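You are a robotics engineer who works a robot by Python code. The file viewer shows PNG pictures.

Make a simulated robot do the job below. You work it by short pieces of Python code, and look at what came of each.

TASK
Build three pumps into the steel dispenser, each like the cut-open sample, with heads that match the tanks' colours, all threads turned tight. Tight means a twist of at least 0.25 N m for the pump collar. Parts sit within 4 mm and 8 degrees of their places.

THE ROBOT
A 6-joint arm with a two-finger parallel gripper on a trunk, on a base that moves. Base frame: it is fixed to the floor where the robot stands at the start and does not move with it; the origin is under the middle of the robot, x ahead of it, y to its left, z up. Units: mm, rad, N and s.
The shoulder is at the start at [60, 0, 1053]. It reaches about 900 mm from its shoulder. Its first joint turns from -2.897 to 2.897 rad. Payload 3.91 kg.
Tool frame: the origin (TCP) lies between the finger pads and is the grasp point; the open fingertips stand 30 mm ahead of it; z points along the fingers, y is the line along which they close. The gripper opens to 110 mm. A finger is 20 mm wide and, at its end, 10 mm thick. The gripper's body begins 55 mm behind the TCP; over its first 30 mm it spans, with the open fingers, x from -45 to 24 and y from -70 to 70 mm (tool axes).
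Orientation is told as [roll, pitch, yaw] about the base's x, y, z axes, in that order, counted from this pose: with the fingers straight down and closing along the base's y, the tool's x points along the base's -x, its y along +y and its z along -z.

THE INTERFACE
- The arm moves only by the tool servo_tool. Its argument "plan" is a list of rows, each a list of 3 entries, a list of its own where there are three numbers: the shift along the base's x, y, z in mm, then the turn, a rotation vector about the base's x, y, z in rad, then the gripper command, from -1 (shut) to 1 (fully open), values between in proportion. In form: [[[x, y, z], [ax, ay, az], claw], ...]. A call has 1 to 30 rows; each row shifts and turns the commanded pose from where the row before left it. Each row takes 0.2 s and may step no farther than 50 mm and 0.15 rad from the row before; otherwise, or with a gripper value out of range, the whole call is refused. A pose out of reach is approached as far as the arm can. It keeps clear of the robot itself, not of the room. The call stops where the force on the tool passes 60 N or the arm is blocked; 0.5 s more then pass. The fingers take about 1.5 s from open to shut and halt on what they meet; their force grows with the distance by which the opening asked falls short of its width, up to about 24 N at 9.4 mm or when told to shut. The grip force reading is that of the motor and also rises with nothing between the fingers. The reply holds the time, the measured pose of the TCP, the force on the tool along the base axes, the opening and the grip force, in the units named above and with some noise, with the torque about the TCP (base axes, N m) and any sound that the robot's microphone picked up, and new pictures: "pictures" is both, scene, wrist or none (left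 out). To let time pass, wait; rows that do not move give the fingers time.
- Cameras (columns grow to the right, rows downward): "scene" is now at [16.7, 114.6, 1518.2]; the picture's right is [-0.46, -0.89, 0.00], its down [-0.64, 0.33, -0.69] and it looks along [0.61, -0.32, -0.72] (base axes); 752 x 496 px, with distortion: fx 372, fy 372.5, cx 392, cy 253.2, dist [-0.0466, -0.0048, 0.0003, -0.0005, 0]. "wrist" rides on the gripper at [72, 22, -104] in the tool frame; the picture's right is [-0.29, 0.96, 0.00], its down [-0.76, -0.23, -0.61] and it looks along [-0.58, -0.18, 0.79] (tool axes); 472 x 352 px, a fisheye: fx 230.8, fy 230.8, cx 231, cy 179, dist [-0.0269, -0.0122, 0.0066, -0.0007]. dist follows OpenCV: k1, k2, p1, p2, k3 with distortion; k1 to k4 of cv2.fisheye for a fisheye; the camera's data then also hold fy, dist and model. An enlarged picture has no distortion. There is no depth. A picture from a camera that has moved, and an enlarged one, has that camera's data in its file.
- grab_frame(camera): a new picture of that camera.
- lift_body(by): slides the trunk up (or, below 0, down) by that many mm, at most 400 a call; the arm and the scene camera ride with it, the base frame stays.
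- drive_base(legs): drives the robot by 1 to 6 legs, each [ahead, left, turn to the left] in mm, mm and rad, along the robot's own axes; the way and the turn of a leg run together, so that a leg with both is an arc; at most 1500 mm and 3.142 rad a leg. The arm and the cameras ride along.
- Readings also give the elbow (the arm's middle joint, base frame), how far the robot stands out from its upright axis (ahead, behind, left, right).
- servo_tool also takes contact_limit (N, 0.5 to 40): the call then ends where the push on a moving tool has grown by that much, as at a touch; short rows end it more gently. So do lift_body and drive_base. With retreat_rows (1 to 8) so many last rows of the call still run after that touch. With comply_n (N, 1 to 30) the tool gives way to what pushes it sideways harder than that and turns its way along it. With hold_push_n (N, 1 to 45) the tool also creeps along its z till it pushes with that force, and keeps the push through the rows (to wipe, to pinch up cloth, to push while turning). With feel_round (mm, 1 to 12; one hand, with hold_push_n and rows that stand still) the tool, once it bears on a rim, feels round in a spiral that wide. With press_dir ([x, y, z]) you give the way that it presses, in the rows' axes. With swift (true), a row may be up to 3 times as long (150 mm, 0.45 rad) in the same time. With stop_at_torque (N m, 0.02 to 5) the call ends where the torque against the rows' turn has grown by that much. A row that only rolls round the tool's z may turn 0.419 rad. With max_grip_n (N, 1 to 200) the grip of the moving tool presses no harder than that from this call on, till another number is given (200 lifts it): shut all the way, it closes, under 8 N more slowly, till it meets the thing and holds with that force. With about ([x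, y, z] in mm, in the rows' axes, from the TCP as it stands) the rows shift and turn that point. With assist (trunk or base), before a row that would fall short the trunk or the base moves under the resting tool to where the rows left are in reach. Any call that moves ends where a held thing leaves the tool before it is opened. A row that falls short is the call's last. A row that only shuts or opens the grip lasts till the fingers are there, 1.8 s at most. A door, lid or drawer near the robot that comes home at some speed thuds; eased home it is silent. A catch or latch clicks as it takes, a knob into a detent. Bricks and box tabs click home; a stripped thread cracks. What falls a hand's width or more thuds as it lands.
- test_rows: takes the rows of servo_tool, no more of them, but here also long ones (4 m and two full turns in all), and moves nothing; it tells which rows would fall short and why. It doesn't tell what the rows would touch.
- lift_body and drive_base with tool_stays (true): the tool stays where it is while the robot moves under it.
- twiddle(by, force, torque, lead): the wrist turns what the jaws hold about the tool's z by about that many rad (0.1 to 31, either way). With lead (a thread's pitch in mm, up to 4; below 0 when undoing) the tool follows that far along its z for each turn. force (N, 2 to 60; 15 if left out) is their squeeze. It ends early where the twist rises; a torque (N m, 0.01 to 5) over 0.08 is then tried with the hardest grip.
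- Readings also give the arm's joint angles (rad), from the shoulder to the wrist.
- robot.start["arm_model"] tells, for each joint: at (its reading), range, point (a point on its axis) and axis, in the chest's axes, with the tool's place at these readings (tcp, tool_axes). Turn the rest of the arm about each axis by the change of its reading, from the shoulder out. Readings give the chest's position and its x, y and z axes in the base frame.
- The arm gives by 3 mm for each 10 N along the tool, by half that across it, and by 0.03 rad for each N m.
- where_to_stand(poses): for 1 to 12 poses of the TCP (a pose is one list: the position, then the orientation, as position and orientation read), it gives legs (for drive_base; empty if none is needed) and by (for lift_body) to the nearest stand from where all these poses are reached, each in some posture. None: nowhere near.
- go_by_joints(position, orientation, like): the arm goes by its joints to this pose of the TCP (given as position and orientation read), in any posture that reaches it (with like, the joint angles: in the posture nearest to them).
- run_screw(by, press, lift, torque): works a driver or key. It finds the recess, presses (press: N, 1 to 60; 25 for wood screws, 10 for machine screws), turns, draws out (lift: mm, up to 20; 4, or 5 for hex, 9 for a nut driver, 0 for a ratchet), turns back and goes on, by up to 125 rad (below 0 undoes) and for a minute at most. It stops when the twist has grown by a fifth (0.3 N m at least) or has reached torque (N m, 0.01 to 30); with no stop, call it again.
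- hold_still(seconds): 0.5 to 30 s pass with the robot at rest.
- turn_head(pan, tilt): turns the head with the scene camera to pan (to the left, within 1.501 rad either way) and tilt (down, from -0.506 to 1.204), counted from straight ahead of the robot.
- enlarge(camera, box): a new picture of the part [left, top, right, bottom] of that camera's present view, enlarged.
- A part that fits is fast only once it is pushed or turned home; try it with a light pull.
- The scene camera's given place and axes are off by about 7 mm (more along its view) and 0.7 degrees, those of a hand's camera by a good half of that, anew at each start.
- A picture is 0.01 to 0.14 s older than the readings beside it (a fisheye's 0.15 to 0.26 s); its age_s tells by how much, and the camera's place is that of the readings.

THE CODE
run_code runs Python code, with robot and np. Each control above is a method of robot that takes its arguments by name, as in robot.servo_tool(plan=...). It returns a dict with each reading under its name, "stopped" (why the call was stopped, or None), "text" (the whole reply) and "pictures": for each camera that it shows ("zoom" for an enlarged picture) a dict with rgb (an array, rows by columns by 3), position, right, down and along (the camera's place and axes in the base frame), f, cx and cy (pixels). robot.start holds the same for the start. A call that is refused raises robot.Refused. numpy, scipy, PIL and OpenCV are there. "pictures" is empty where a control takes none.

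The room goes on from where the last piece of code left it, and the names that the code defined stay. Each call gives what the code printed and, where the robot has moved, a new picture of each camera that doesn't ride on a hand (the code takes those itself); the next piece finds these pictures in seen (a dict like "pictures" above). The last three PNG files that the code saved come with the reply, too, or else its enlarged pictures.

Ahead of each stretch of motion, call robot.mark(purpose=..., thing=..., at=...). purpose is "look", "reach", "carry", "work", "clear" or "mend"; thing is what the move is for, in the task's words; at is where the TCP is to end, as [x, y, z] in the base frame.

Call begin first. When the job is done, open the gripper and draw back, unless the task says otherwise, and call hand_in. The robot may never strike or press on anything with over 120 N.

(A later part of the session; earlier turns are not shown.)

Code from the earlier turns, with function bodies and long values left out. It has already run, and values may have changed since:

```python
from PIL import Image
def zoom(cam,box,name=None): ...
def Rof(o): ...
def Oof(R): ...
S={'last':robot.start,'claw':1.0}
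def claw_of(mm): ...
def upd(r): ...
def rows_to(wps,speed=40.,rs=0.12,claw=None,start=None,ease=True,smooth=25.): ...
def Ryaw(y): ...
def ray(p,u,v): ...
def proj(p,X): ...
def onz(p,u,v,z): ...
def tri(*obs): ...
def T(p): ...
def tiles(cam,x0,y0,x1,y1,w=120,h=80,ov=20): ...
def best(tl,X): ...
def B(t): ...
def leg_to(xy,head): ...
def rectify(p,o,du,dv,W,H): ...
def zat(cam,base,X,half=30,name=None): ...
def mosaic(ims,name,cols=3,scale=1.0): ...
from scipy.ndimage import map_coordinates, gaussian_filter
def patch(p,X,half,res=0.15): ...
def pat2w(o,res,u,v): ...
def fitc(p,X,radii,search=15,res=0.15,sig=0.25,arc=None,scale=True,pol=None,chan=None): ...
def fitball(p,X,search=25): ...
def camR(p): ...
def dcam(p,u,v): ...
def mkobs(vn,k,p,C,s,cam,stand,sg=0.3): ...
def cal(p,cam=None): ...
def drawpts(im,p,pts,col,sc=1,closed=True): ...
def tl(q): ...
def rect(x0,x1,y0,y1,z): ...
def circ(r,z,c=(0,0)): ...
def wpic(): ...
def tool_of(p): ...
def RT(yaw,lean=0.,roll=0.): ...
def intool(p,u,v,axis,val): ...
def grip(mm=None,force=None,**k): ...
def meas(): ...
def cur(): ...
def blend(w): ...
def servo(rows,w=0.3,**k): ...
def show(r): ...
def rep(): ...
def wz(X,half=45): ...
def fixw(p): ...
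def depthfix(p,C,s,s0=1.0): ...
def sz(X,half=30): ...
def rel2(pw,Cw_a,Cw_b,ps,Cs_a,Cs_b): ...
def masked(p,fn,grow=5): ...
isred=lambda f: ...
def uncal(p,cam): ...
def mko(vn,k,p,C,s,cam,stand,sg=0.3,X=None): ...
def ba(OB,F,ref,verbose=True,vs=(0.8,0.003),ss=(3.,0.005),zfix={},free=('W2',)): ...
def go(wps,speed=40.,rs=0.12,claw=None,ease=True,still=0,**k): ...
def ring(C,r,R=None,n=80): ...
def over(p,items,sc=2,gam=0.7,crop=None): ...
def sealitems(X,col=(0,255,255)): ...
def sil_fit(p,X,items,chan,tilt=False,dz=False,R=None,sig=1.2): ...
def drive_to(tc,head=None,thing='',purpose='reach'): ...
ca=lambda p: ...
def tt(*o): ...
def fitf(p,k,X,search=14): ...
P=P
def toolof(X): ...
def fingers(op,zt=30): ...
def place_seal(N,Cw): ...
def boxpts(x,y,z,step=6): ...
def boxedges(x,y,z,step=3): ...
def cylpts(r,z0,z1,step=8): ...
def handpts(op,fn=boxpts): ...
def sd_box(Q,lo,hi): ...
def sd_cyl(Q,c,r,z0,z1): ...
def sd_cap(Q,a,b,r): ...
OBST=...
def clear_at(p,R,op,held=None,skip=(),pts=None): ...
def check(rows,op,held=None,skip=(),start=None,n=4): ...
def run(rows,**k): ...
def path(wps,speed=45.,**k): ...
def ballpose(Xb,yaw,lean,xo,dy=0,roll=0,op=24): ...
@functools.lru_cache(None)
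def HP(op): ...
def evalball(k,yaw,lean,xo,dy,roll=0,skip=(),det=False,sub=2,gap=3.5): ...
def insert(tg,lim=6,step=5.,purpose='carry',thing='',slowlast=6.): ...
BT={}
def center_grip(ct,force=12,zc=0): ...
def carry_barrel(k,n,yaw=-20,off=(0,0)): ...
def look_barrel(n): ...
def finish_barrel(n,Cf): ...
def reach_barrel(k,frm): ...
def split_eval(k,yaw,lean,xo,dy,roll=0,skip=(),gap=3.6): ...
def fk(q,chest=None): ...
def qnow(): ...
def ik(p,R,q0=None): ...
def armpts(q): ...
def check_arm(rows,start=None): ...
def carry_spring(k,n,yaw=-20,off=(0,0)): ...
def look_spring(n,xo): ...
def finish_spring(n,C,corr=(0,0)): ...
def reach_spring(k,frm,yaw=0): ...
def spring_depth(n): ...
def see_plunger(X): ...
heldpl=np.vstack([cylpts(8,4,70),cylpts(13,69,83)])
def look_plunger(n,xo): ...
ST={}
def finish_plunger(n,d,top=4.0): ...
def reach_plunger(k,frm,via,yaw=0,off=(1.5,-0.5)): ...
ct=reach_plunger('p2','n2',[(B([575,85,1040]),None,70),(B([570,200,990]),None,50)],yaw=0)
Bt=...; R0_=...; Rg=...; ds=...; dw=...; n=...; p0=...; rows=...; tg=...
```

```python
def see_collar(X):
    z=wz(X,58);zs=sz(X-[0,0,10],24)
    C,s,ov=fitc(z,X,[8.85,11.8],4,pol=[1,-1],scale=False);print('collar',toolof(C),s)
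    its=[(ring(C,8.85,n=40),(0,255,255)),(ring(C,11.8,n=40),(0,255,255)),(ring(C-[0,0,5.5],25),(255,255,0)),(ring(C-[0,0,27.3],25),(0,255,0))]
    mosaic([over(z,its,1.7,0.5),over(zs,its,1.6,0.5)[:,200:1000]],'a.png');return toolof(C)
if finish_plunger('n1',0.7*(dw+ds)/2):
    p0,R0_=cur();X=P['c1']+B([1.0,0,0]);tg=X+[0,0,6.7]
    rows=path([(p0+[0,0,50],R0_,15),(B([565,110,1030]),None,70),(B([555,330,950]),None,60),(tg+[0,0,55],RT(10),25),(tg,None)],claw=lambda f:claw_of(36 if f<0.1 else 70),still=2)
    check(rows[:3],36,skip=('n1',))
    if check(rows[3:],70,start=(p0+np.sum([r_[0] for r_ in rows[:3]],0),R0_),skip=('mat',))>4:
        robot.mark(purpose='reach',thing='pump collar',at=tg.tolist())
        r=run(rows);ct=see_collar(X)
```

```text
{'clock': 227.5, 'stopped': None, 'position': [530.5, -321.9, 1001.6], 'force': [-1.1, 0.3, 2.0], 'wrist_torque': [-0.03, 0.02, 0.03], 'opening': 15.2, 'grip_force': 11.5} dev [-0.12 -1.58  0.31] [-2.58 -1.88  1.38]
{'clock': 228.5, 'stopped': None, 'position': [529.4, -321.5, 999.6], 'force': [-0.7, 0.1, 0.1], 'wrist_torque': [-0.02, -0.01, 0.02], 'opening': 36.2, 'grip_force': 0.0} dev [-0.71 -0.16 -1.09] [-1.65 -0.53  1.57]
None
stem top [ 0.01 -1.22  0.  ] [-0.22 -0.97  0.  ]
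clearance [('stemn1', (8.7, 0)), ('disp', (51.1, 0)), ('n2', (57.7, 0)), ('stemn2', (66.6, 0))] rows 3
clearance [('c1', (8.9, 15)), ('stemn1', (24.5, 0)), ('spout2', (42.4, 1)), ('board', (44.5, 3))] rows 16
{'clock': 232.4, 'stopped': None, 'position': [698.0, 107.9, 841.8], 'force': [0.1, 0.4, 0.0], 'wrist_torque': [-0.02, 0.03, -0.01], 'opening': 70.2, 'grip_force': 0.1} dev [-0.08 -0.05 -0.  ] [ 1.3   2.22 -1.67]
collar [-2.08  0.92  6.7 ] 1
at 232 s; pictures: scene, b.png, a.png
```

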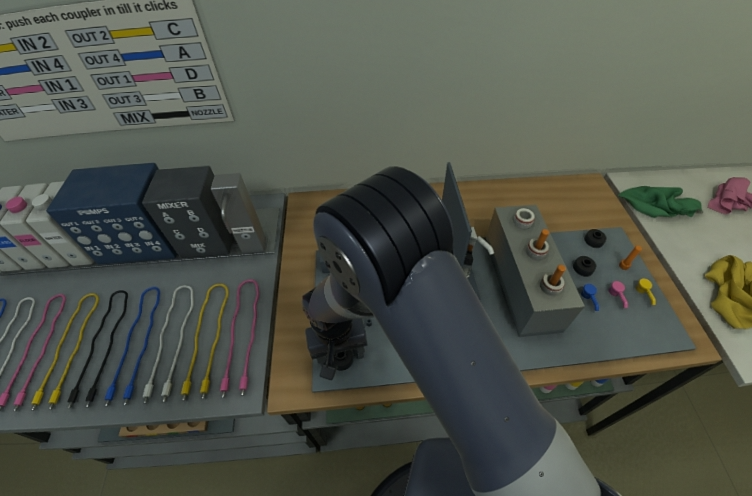

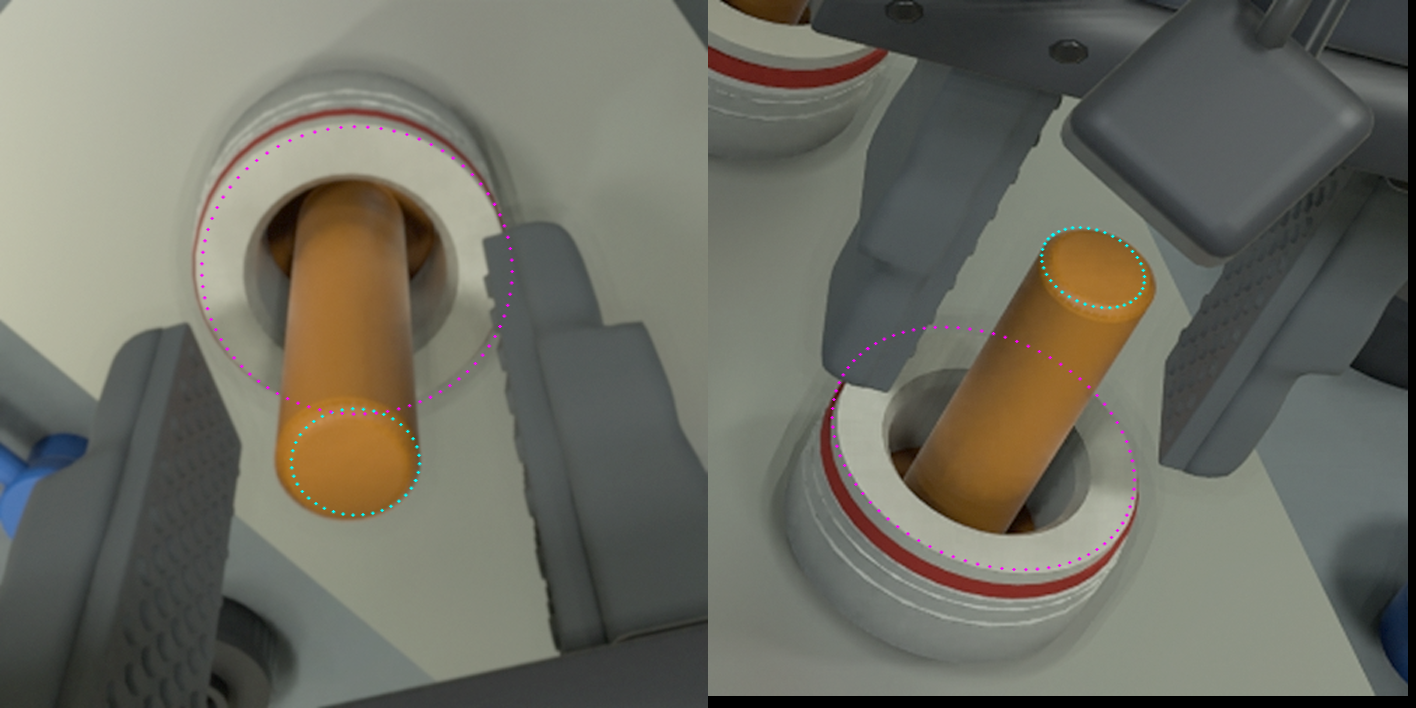

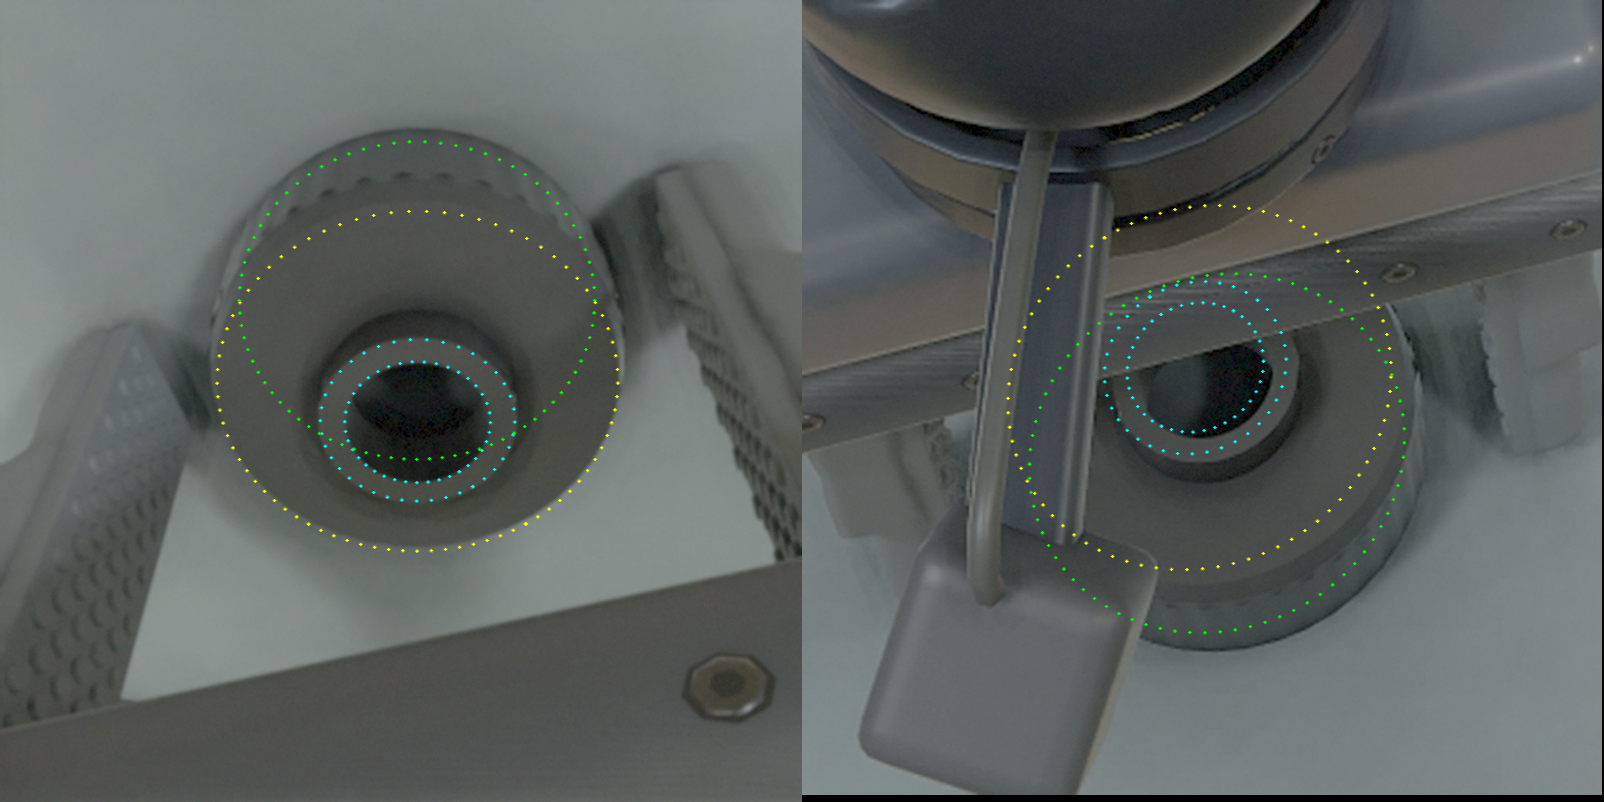

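```python
def center_grip2(ct,force=200,thr=0.7):
    pt,Rt=cur();d=Rt@np.array([ct[0],ct[1],0]);d[2]=0
    rows=[[[0,0,0],[0,0,0],-1.0]]
    if np.linalg.norm(d)>thr: rows=[[d.tolist(),[0,0,0],S['claw']]]+rows
    r=servo(rows,max_grip_n=force);show(r);return r
heldcol=cylpts(26.5,7,34)
def look_collar(n):
    pt,Rt=cur();Bt=BT[n];X=pt+Rt@[0,0,6.7]
    z=wz(pt+Rt@[0,0,30],62);zs=sz(pt+Rt@[0,0,45],28)
    C,s,ov=fitc(z,X,[8.85,11.8],3,pol=[1,-1]);print('collar boss',toolof(C),s,toolof(depthfix(z,C,s)))
    Cs,s,ov=fitc(zs,X,[8.85,11.8],3,pol=[1,-1],scale=False);print(' by scene',toolof(Cs))
    Bw,_,Qbw=sil_fit(z,Bt,[(22.4,-6.5,-1,-1)],[1,-1,0]);Bs,_,Qbs=sil_fit(zs,Bt,[(22.4,-6.5,-1,-1)],[1,-1,0])
    print('seal by wrist',T(Bw)-T(Bt),'scene',T(Bs)-T(Bt),'tcp',T(pt)-T(Bt))
    its=[(ring(C,8.85,n=40),(0,255,255)),(ring(C,11.8,n=40),(0,255,255)),(ring(C-[0,0,27.3],26.3),(0,255,0)),(ring(Bt+[0,0,45],7,n=30),(255,255,0))]
    mosaic([over(z,its+[(Qbw,(255,0,255))],1.7,0.6),over(zs,its+[(Qbs,(255,0,255))],1.6,0.6)[:,200:1000]],'a.png');return C
r=center_grip2([-1.4,0.4],18)
OBST.pop('c1',None)
n='n1';p0,R0_=cur();Bt=BT[n];Rg=RT(-25);NC={'n1':B([618.6,-16.1,952.8]),'n2':B([713.4,-16.7,952.8]),'n3':B([808.0,-15.8,952.8])}
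tg=NC[n]+[0,0,45+34+6]
rows=path([(p0+[0,0,70],R0_,40),(B([555,300,990]),None,80),(B([565,90,1055]),None,60),(tg+[0,0,16],Rg,20),(tg,None)],still=2)
if check(rows,52,heldcol,skip=('mat',n))>4:
    robot.mark(purpose='carry',thing='pump collar',at=(NC[n]+[0,0,24]).tolist())
    r=run(rows);rep()
    Cc=look_collar(n)
```

```text
{'clock': 233.7, 'stopped': None, 'position': [697.9, 108.0, 843.5], 'force': [0.0, 0.5, -1.3], 'wrist_torque': [-0.02, -0.02, -0.01], 'opening': 52.1, 'grip_force': 15.9} dev [-0.43 -0.03  0.21] [ 0.66  4.11 -0.9 ]
clearance [('stemn1', (17.1, 16)), ('t0', (45.3, 0)), ('board', (47.3, 9)), ('spout2', (56.1, 11))] rows 19
{'clock': 237.6, 'stopped': None, 'position': [528.3, -323.9, 1036.8], 'force': [-1.0, 0.1, -0.5], 'wrist_torque': [-0.02, 0.03, -0.01], 'opening': 52.1, 'grip_force': 16.1} dev [-0.94 -1.17 -1.06] [-3.04 -1.03 -3.12]
tcp [ 528.71 -321.43 1037.48] T [ 618.53  -16.54 1037.48] ori deg [ -0.02  -0.05 -25.05] [0.031, 0.641, 0.0, 1.47, 0.0, 1.026, 0.005]
collar boss [-0.29 -0.03  6.7 ] 1.0206279549771877 [1.12 0.41 4.48]
 by scene [ 0.5  -0.23  6.7 ]
seal by wrist [-0.84 -0.19  0.  ] scene [-0.06 -0.79  0.  ] tcp [-0.18 -1.55 84.68]
at 238 s; pictures: scene, a.png
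```

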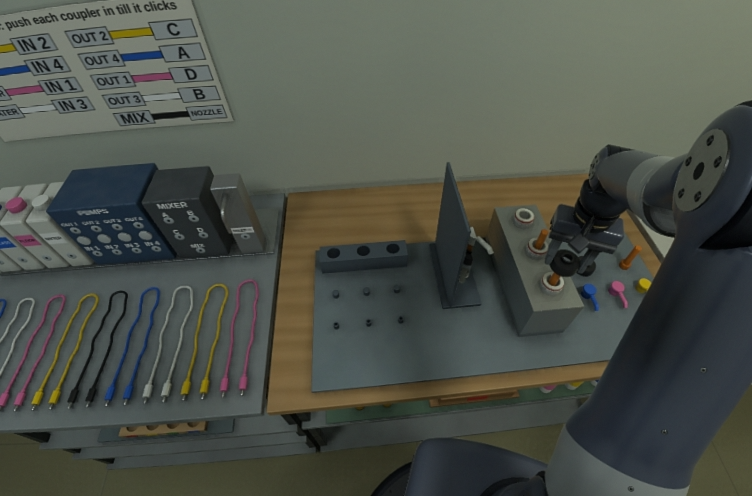

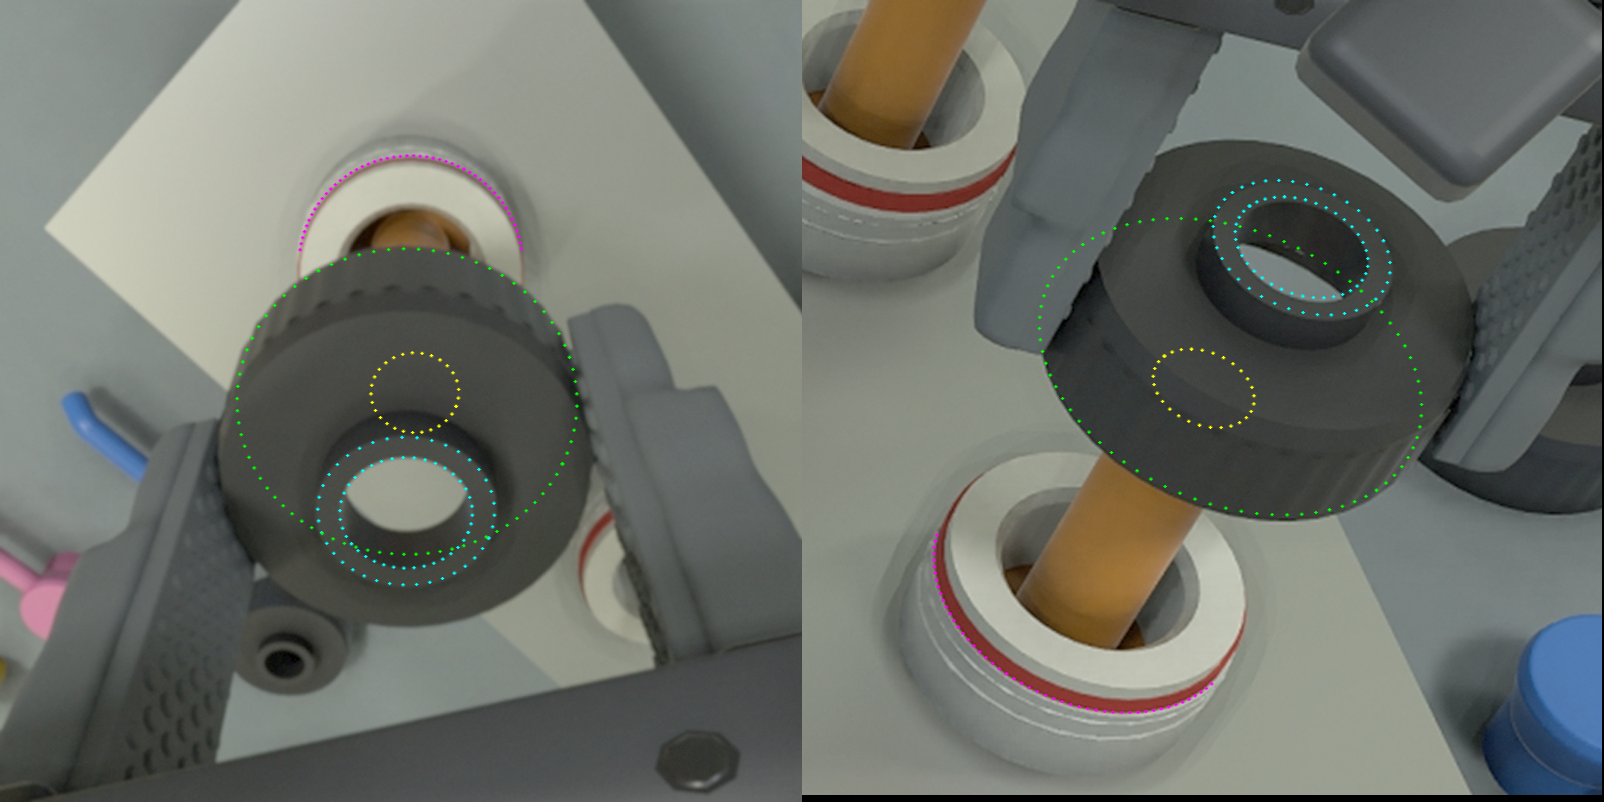

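```python
pt,Rt=cur()
r=insert(np.r_[(pt+B([0.3,0.4,0]))[:2],969.5],lim=4,thing='pump collar',step=4.,slowlast=9.)
pt,Rt=cur();rep()
zs=sz(pt-[0,0,20],26);z=wz(pt+Rt@[0,0,20],62)
mosaic([np.clip(255*(q['rgb']/255.)**0.6,0,255).astype(np.uint8) for q in (z,zs)],'a.png',scale=1.3)
```

```text
{'clock': 241.4, 'stopped': "stopped in row 16: the force on the tool changed by as much as was asked; the commanded pose now lies on the row's line, as far along as the tool got", 'position': [529.2, -322.8, 980.8], 'force': [-0.3, -0.4, -1.3], 'wrist_torque': [-0.02, 0.02, -0.02], 'opening': 51.6, 'grip_force': 15.9} dev [ 0.03 -0.59 11.39] [-0.99 -1.75 -1.06]
tcp [ 529.2  -321.82  980.89] T [619.15 -16.64 980.89] ori deg [  0.03  -0.16 -25.11] [0.03, 0.74, 0.0, 1.508, 0.0, 0.89, 0.007]
at 241 s; pictures: scene, a.png
```

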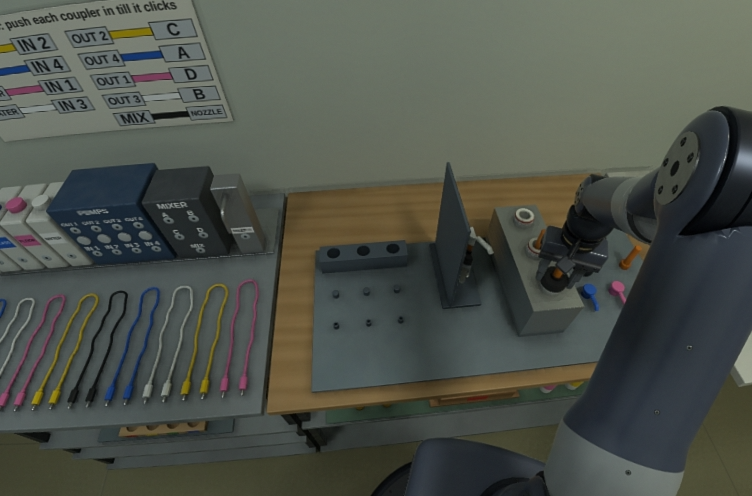

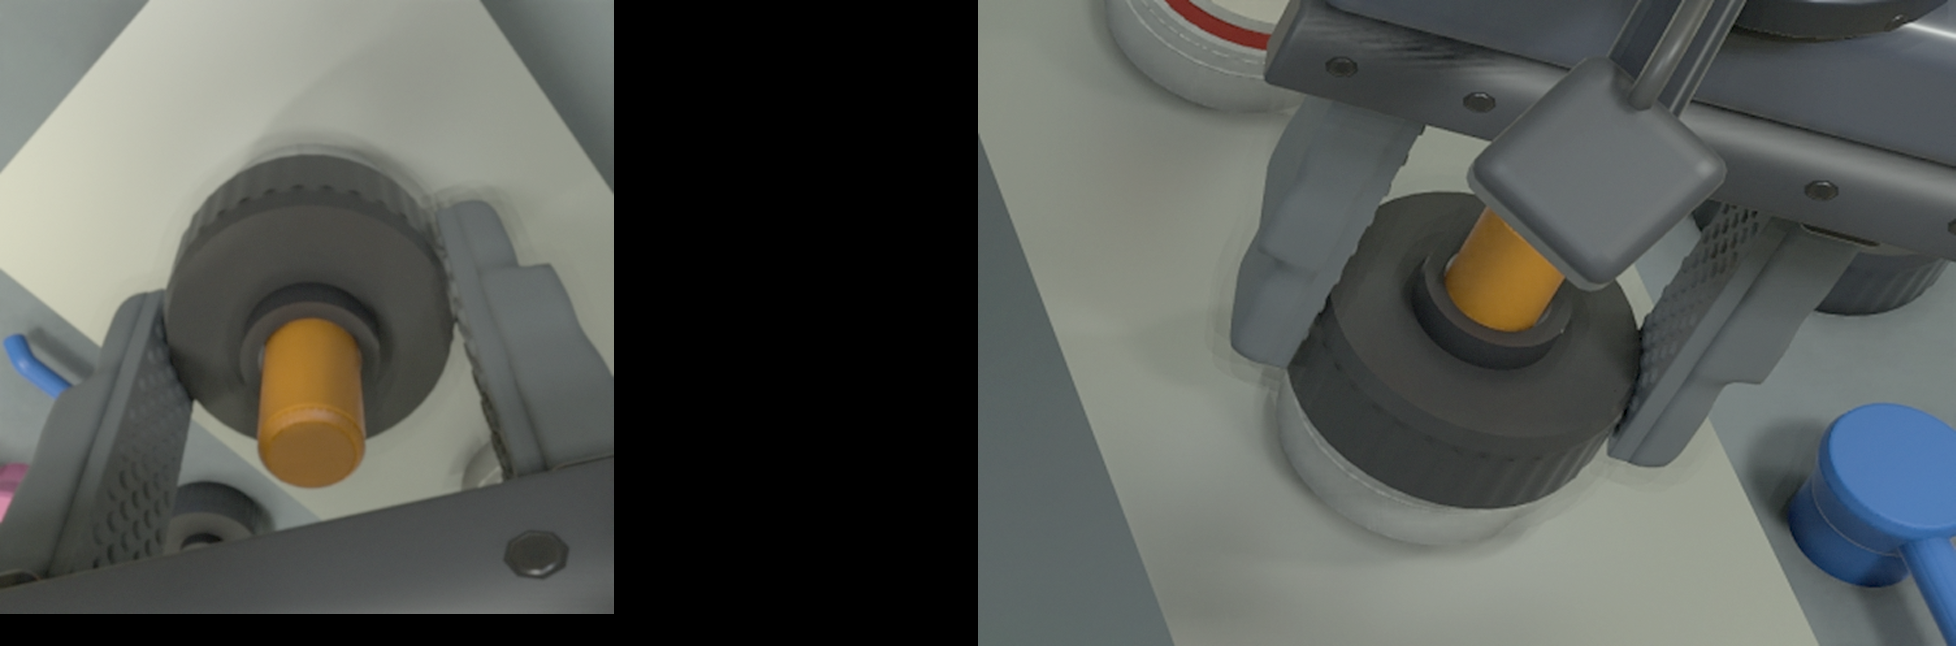

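```python
pt,Rt=cur();ax=np.array([0,0,-1.])
robot.mark(purpose='work',thing='pump collar',at=[pt[0],pt[1],970.3])
rows=[[[0,0,0],[0,0,0],-1]]+[[[0,0,0],(Rt[:,2]*a).tolist(),-1] for a in [0.12,0.2]+[0.26]*9+[0.14]]
r=run(rows,hold_push_n=5,stop_at_torque=0.2);print(r['text']);rep()
zs=sz(pt-[0,0,20],26)
mosaic([np.clip(255*(q['rgb']/255.)**0.6,0,255).astype(np.uint8) for q in (zs,)],'a.png',scale=1.3)
```

```text
{'clock': 244.5, 'stopped': None, 'position': [529.9, -322.5, 978.4], 'force': [-0.3, 0.0, 4.2], 'wrist_torque': [0.02, -0.03, 0.03], 'opening': 51.6, 'grip_force': 15.8} dev [ 0.17 -0.37 -1.8 ] [1.15 1.97 5.15]
clock: 244.5
position: [529.9, -322.5, 978.4]
orientation: [-0.001, 0.0, 2.531]
force: [-0.3, 0.0, 4.2]
wrist_torque: [0.02, -0.03, 0.03]
opening: 51.6
grip_force: 15.8
joint angles: [0.03, 0.747, 0.0, 1.504, 0.0, 0.89, 2.801]
elbow: [384.9, -124.4, 1419.3]
joints allow a turn about the tool's z of: [0.175, -5.76]
trunk travel left (down, up): [-571.0, 19.0]
robot x, y, heading: [222.0, 107.9, -0.924]
stands out: [630.0, 296.0, 296.0, 296.0]
chest position: [220.5, 105.7, 1131.6]
chest axes: [[0.6045, -0.7966, -0.0007], [0.7966, 0.6045, -0.0003], [0.0007, -0.0004, 1.0]]
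head pan, tilt: [0.3, 0.899]
tcp [ 529.37 -322.19  979.09] T [619.48 -16.88 979.09] ori deg [  0.03   0.03 174.75] [0.03, 0.747, 0.0, 1.504, 0.0, 0.89, 2.801]
at 245 s; pictures: scene, a.png
```

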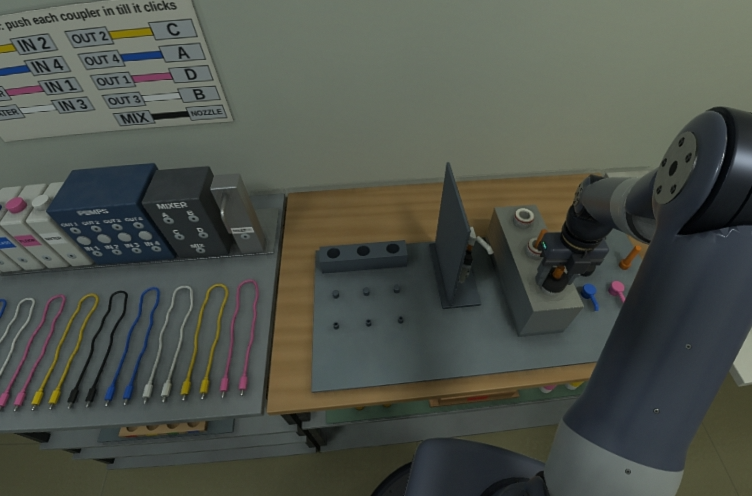

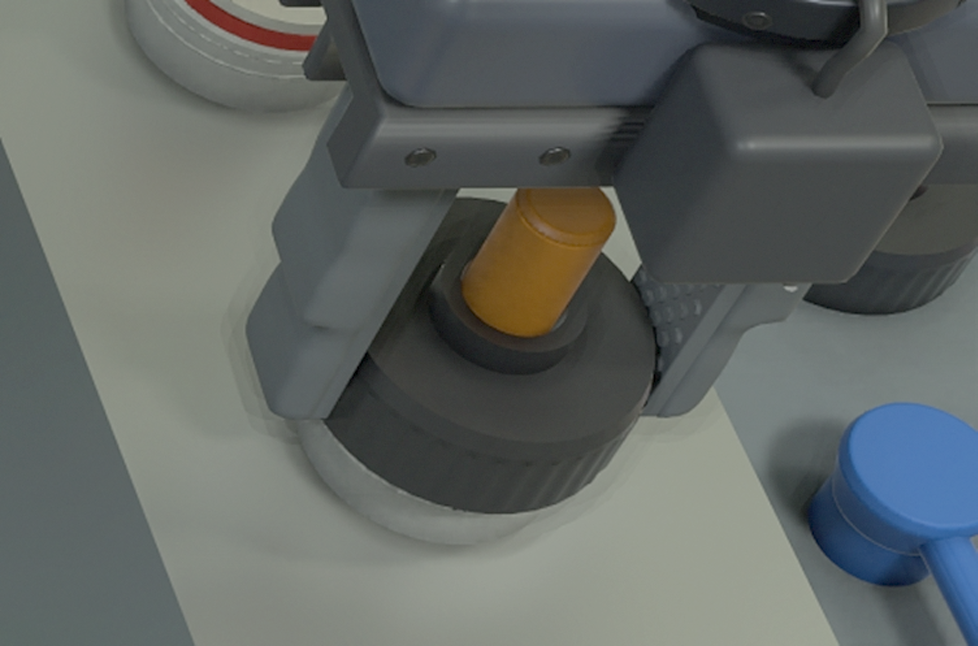

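```python
r=upd(robot.twiddle(by=22,force=15,torque=0.38,lead=3.3));print(r['text'])
S['cmd']=meas();S['claw']=claw_of(r['opening']);rep()
zs=sz(NC['n1'],26)
mosaic([np.clip(255*(q['rgb']/255.)**0.6,0,255).astype(np.uint8) for q in (zs,)],'a.png',scale=1.3)
```

```text
clock: 303.9
position: [529.0, -322.0, 971.4]
orientation: [0.004, -0.01, -0.303]
force: [0.3, 0.3, -0.5]
mean force: [-0.2, 0.12, -0.35]
wrist_torque: [0.0, -0.02, 0.0]
opening: 66.1
grip_force: 0.0
joint angles: [0.035, 0.754, 0.0, 1.515, 0.014, 0.864, -0.661]
elbow: [386.0, -125.3, 1416.8]
trunk travel left (down, up): [-571.0, 19.0]
robot x, y, heading: [222.0, 107.9, -0.924]
stands out: [579.0, 296.0, 296.0, 296.0]
chest position: [220.8, 105.7, 1131.6]
chest axes: [[0.6045, -0.7966, -0.0009], [0.7966, 0.6045, -0.0004], [0.0009, -0.0005, 1.0]]
head pan, tilt: [0.3, 0.899]
fingers rolled: 12.881
strokes: 7
stopped: the twist at the wrist rose to the torque asked for
tcp [ 528.01 -321.92  971.89] T [618.16 -17.32 971.89] ori deg [ 0.26 -0.6  12.35] [0.035, 0.754, 0.0, 1.515, 0.014, 0.864, -0.661]
at 304 s; pictures: scene, a.png
```

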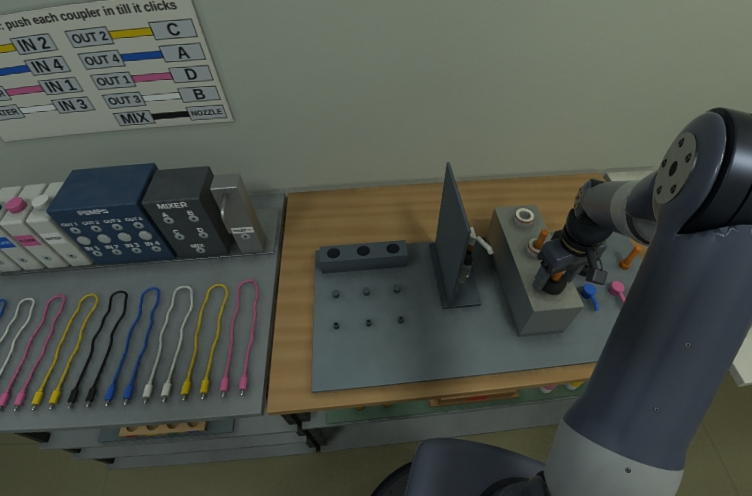

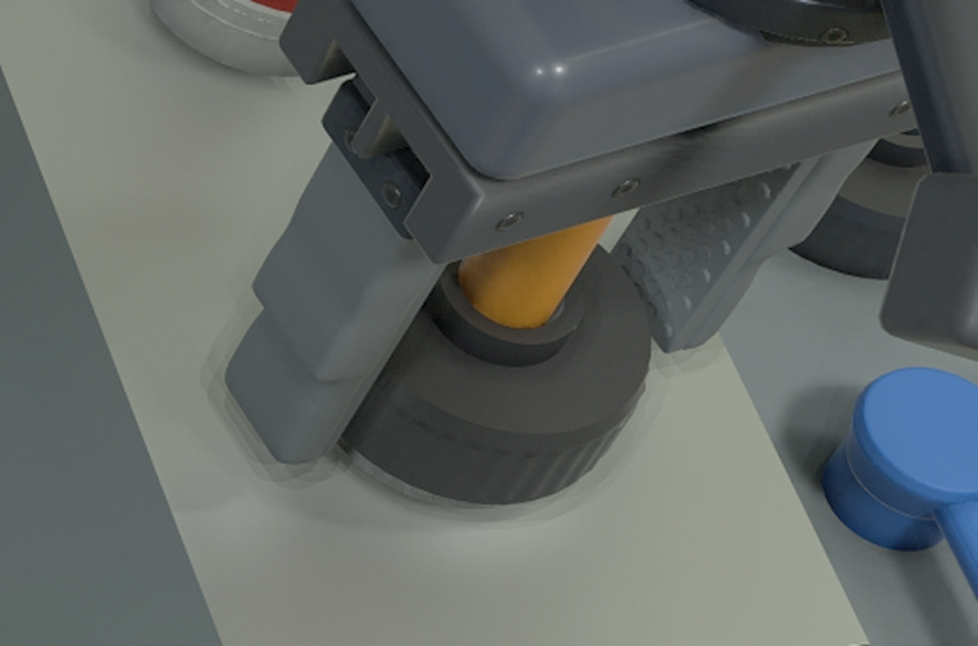

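```python
def collar_height(n,show_=True):
    Cn=NC[n];zs=sz(Cn,24);z=wz(Cn+[0,0,10],62);out=[]
    for p in (zs,z):
        f=np.sqrt(p['rgb'].astype(float).sum(2)+5);gx=gaussian_filter(f,1.2,order=(0,1));gy=gaussian_filter(f,1.2,order=(1,0));g=np.hypot(gx,gy)
        v=Cn-p['position'];a=np.arctan2(v[1],v[0])+np.pi+np.linspace(-0.6,0.6,40);zz=np.arange(930,952,0.25);sc=[]
        for h in zz:
            q=proj(p,np.stack([Cn[0]+26.4*np.cos(a),Cn[1]+26.4*np.sin(a),0*a+h],1));sc.append(map_coordinates(g,[q[:,1],q[:,0]],order=1).mean())
        out.append(zz[int(np.argmax(sc))])
    print('collar lower edge z (scene, wrist)',out,'sample gives',Cn[2]-16.5)
    its=[(ring(np.r_[Cn[:2],936.3],26.4),(0,255,0)),(ring(np.r_[Cn[:2],963.6],11.8,n=40),(0,255,255)),(ring(np.r_[Cn[:2],997.8],7,n=30),(255,255,0))]
    mosaic([over(z,its,1.6,0.6),over(zs,its,1.5,0.6)[:,200:950]],'b.png')
collar_height('n1')
```

```text
collar lower edge z (scene, wrist) [np.float64(936.0), np.float64(935.0)] sample gives 936.3
at 304 s; pictures: b.png
```

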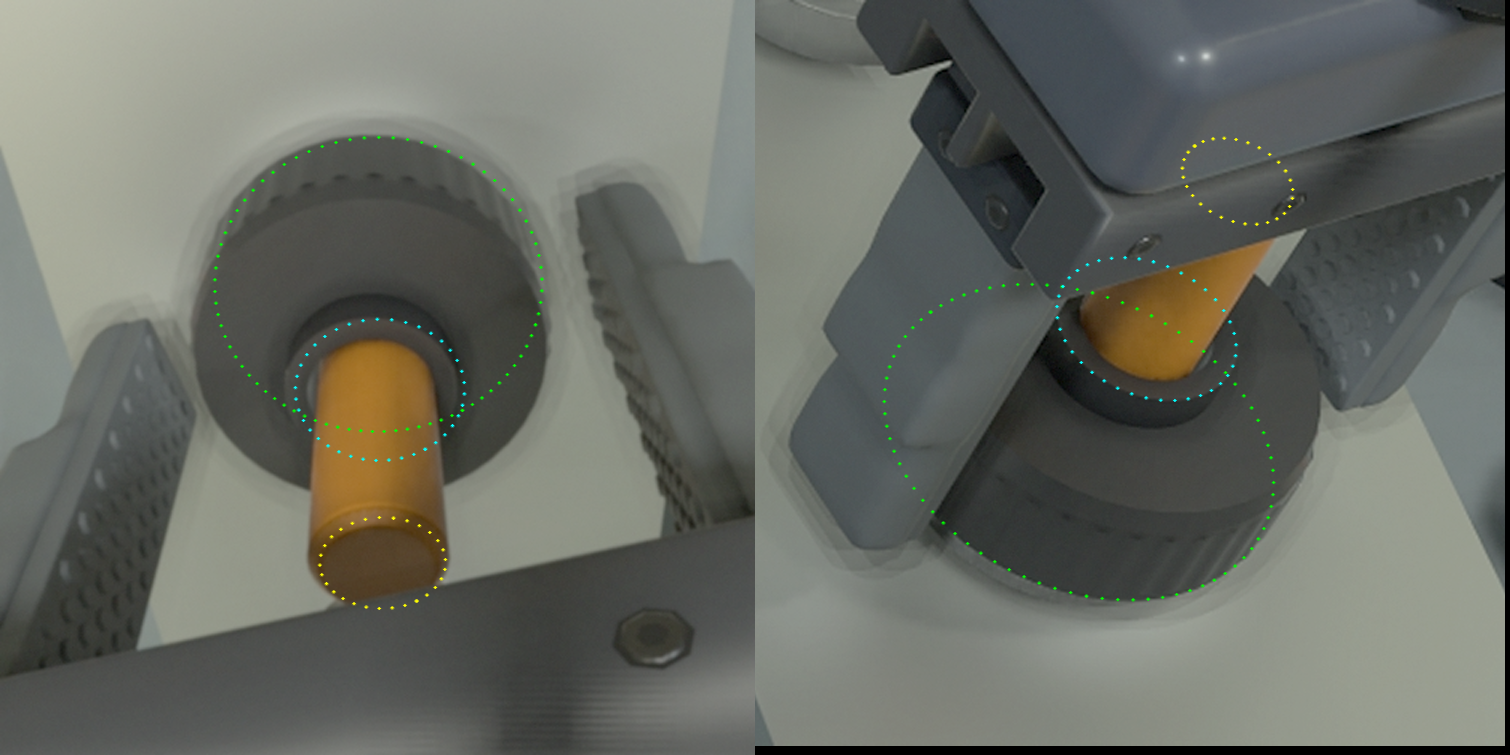

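```python
OBST['n1']=(sd_cyl,(T(NC['n1'])[:2],27,920,964))
p0,R0_=cur();tg=p0+[0,0,78]
robot.mark(purpose='clear',thing='pump collar',at=tg.tolist())
r=run(path([(tg,RT(5))],speed=25,vend=6.))
r=drive_to([138,-120],thing='plunger')
r=upd(robot.turn_head(pan=0.25,tilt=0.9))
S['cmd']=meas();rep()
```

```text
{'clock': 305.9, 'stopped': None, 'position': [529.4, -322.2, 1048.5], 'force': [-0.3, -0.4, 0.2], 'wrist_torque': [-0.01, -0.01, 0.02], 'opening': 66.1, 'grip_force': 0.1} dev [ 1.49  0.2  -1.14] [ 0.65 -5.21  2.14]
None [60.6, -167.4, -0.925] [ 139.38 -120.04 1131.5 ] [367.8, -602.3, 1048.7]
tcp [ 367.49 -601.33 1049.35] T [ 617.53 -339.55 1049.35] ori deg [ 0.09 -0.15  5.13] [0.031, 0.621, 0.0, 1.459, 0.003, 1.059, -0.527]
at 309 s; pictures: scene
```

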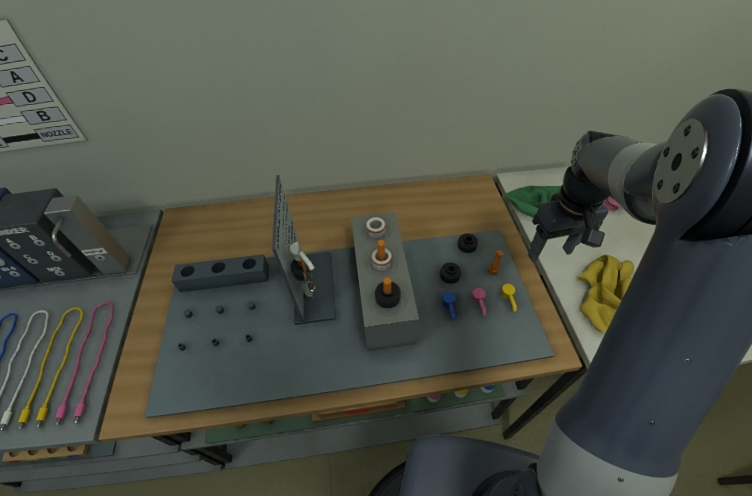

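```python
ims=[];D={}
for k in ('c2','c3','p3','hb','hp','hy'):
    zs=sz(P[k],20);C,s,ov=fitf(zs,k,P[k],6);D[k]=C;print(k,T(C),T(C)-T(P[k]),round(s,3));ims.append(ov)
for n in ('n2','n3'):
    zs=sz(BT[n],20);C,s,ov=fitc(zs,BT[n],[15.5,21.3],5,pol=[1,-1]);D[n]=C;print(n,T(C),T(C)-T(BT[n]),round(s,3));ims.append(ov)
for k in ('hb','hp','hy','p3','c2'):
    z=wz(P[k],28);C,s,ov=fitf(z,k,P[k],6);print('wrist',k,T(C),T(C)-T(P[k]),round(s,3));ims.append(ov)
mosaic(ims,'a.png',7)
W9=wpic();Image.fromarray(W9['rgb']).resize((944,704),Image.LANCZOS).save('w.png')
```

```text
c2 [ 736.35 -194.26  836.14] [ 0.35 -1.42  0.  ] 0.989
c3 [ 825.18 -264.77  836.14] [ 0.52 -1.44  0.  ] 0.986
p3 [ 731.76 -307.61  887.67] [ 0.3  -1.27  0.  ] 0.968
hb [ 657.88 -168.58  834.35] [ 0.6  -1.12  0.  ] 0.988
hp [ 658.18 -243.24  834.35] [ 0.53 -0.98  0.  ] 0.994
hy [ 658.49 -318.19  834.35] [ 0.4 -1.3  0. ] 0.992
n2 [713.4  -17.42 952.8 ] [-0.17 -0.67  0.  ] 0.996
n3 [807.57 -16.4  952.8 ] [-0.4  -0.82  0.  ] 0.997
wrist hb [ 657.26 -168.6   834.35] [-0.02 -1.14  0.  ] 0.987
wrist hp [ 657.08 -244.2   834.35] [-0.57 -1.94  0.  ] 1.047
wrist hy [ 657.5  -318.57  834.35] [-0.6  -1.68  0.  ] 1.037
wrist p3 [ 732.02 -307.6   887.67] [ 0.56 -1.26  0.  ] 0.983
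wrist c2 [ 735.83 -194.14  836.14] [-0.16 -1.3   0.  ] 0.985
at 309 s; pictures: a.png, w.png
```

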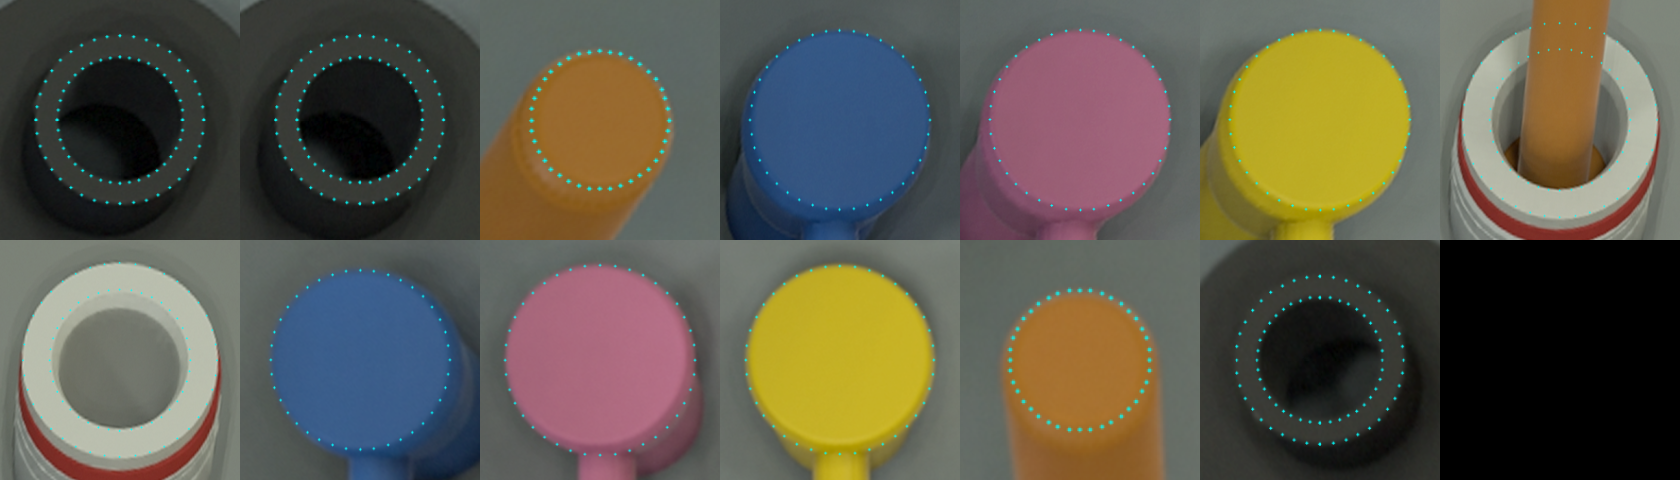

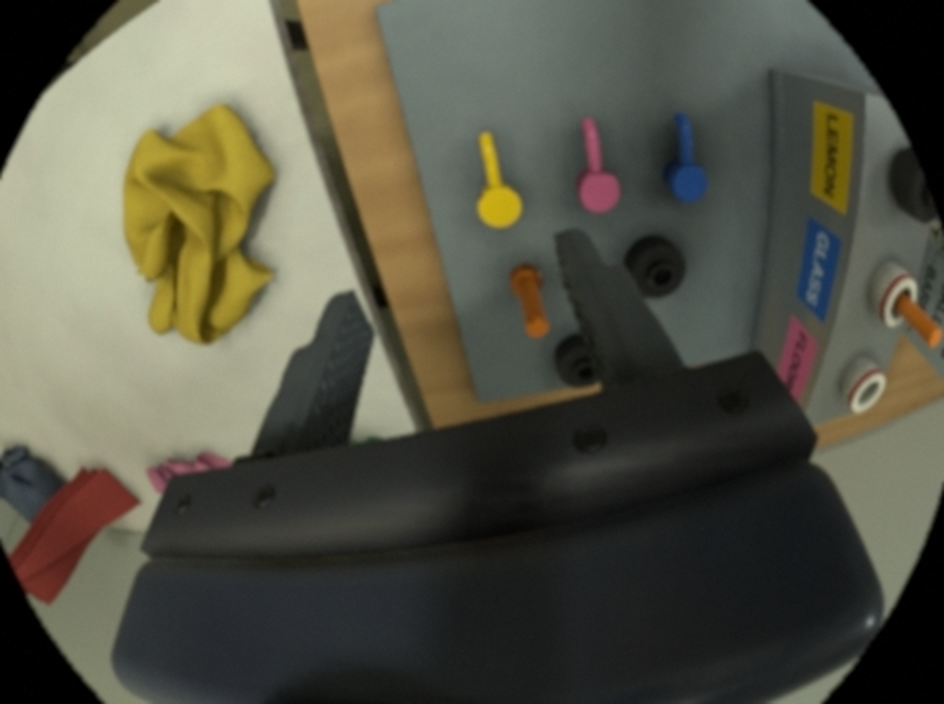

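```python
for k in ('c2','c3','p3','hb','hp','hy'): P[k]=D[k]-B([0.2,0,0])
for n in ('n1','n2','n3'): NC[n]=NC[n]+B([-0.3,-0.7,0]);BT[n]=D.get(n,BT[n]+B([-0.3,-0.7,0]))
p0,R0_=cur();X=P['p3'];tg=X+[0,0,4]
rows=path([(tg+[0,0,70],RT(0),40),(tg,None)],claw=claw_of(36),still=2)
if check(rows,36)>4:
    robot.mark(purpose='reach',thing='plunger',at=tg.tolist())
    r=run(rows);ct=see_plunger(X)
    if np.abs(ct[:2]).max()<3.5:
        r=center_grip(ct,12);xo=0 if (abs(ct[1])>1 or abs(ct[0])>3) else ct[0]
        OBST.pop('p3',None);OBST.pop('p3b',None)
        n='n3';p0,R0_=cur();Bt=BT[n];Rg=RT(5);tg=np.r_[Bt[:2]-(Rg@[xo,0,0])[:2],Bt[2]+83+8]
        rows=path([(p0+[0,0,70],R0_,40),(B([780,-150,1060]),None,70),(tg+[0,0,18],Rg,20),(tg,None)],still=2)
        if check(rows,16,heldpl,skip=('mat',n))>4:
            robot.mark(purpose='carry',thing='plunger',at=(Bt+[0,0,49]).tolist())
            r=run(rows);rep()
            dw,ds=look_plunger(n,xo)
```

```text
clearance [('p3', (8.2, 6)), ('p3b', (35.9, 10)), ('mat', (52.9, 10)), ('hy', (55.4, 8))] rows 11
{'clock': 312.0, 'stopped': None, 'position': [481.0, -630.4, 891.8], 'force': [0.0, 0.6, -0.3], 'wrist_torque': [0.01, 0.01, 0.0], 'opening': 35.6, 'grip_force': 0.0} dev [-1.52  0.29  0.33] [1.09 1.44 1.2 ]
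[-2.1  -0.54  4.1 ] 1
{'clock': 313.4, 'stopped': None, 'position': [480.9, -630.3, 892.4], 'force': [-0.1, 1.0, -0.7], 'wrist_torque': [-0.02, -0.02, 0.01], 'opening': 15.1, 'grip_force': 10.6} dev [-1.18 -0.07  0.19] [-0.67  1.94  0.42]
clearance [('disp', (34.8, 14)), ('hy', (44.8, 0)), ('n2', (56.3, 14)), ('c3', (65.0, 1))] rows 15
{'clock': 316.5, 'stopped': None, 'position': [691.3, -414.6, 1043.1], 'force': [0.3, 0.7, 0.1], 'wrist_torque': [0.02, 0.03, -0.01], 'opening': 15.1, 'grip_force': 10.4} dev [ 0.57  0.1  -0.1 ] [-2.21  0.75 -1.4 ]
tcp [ 691.15 -414.24 1043.77] T [ 805.61  -16.47 1043.77] ori deg [-0.04 -0.    4.98] [-0.607, 1.045, 0.0, 0.707, -0.002, 1.389, 0.119]
piston wrist [-0.49 -0.2   0.  ] scene [-0.62 -0.1   0.  ] | barrel wrist [ 1.33 -0.01  0.  ] scene [-0.01  0.01  0.  ]
barrel-piston wrist [ 1.67  0.14 -7.97] scene [ 0.46  0.06 -7.97]
at 317 s; pictures: scene, a.png
```

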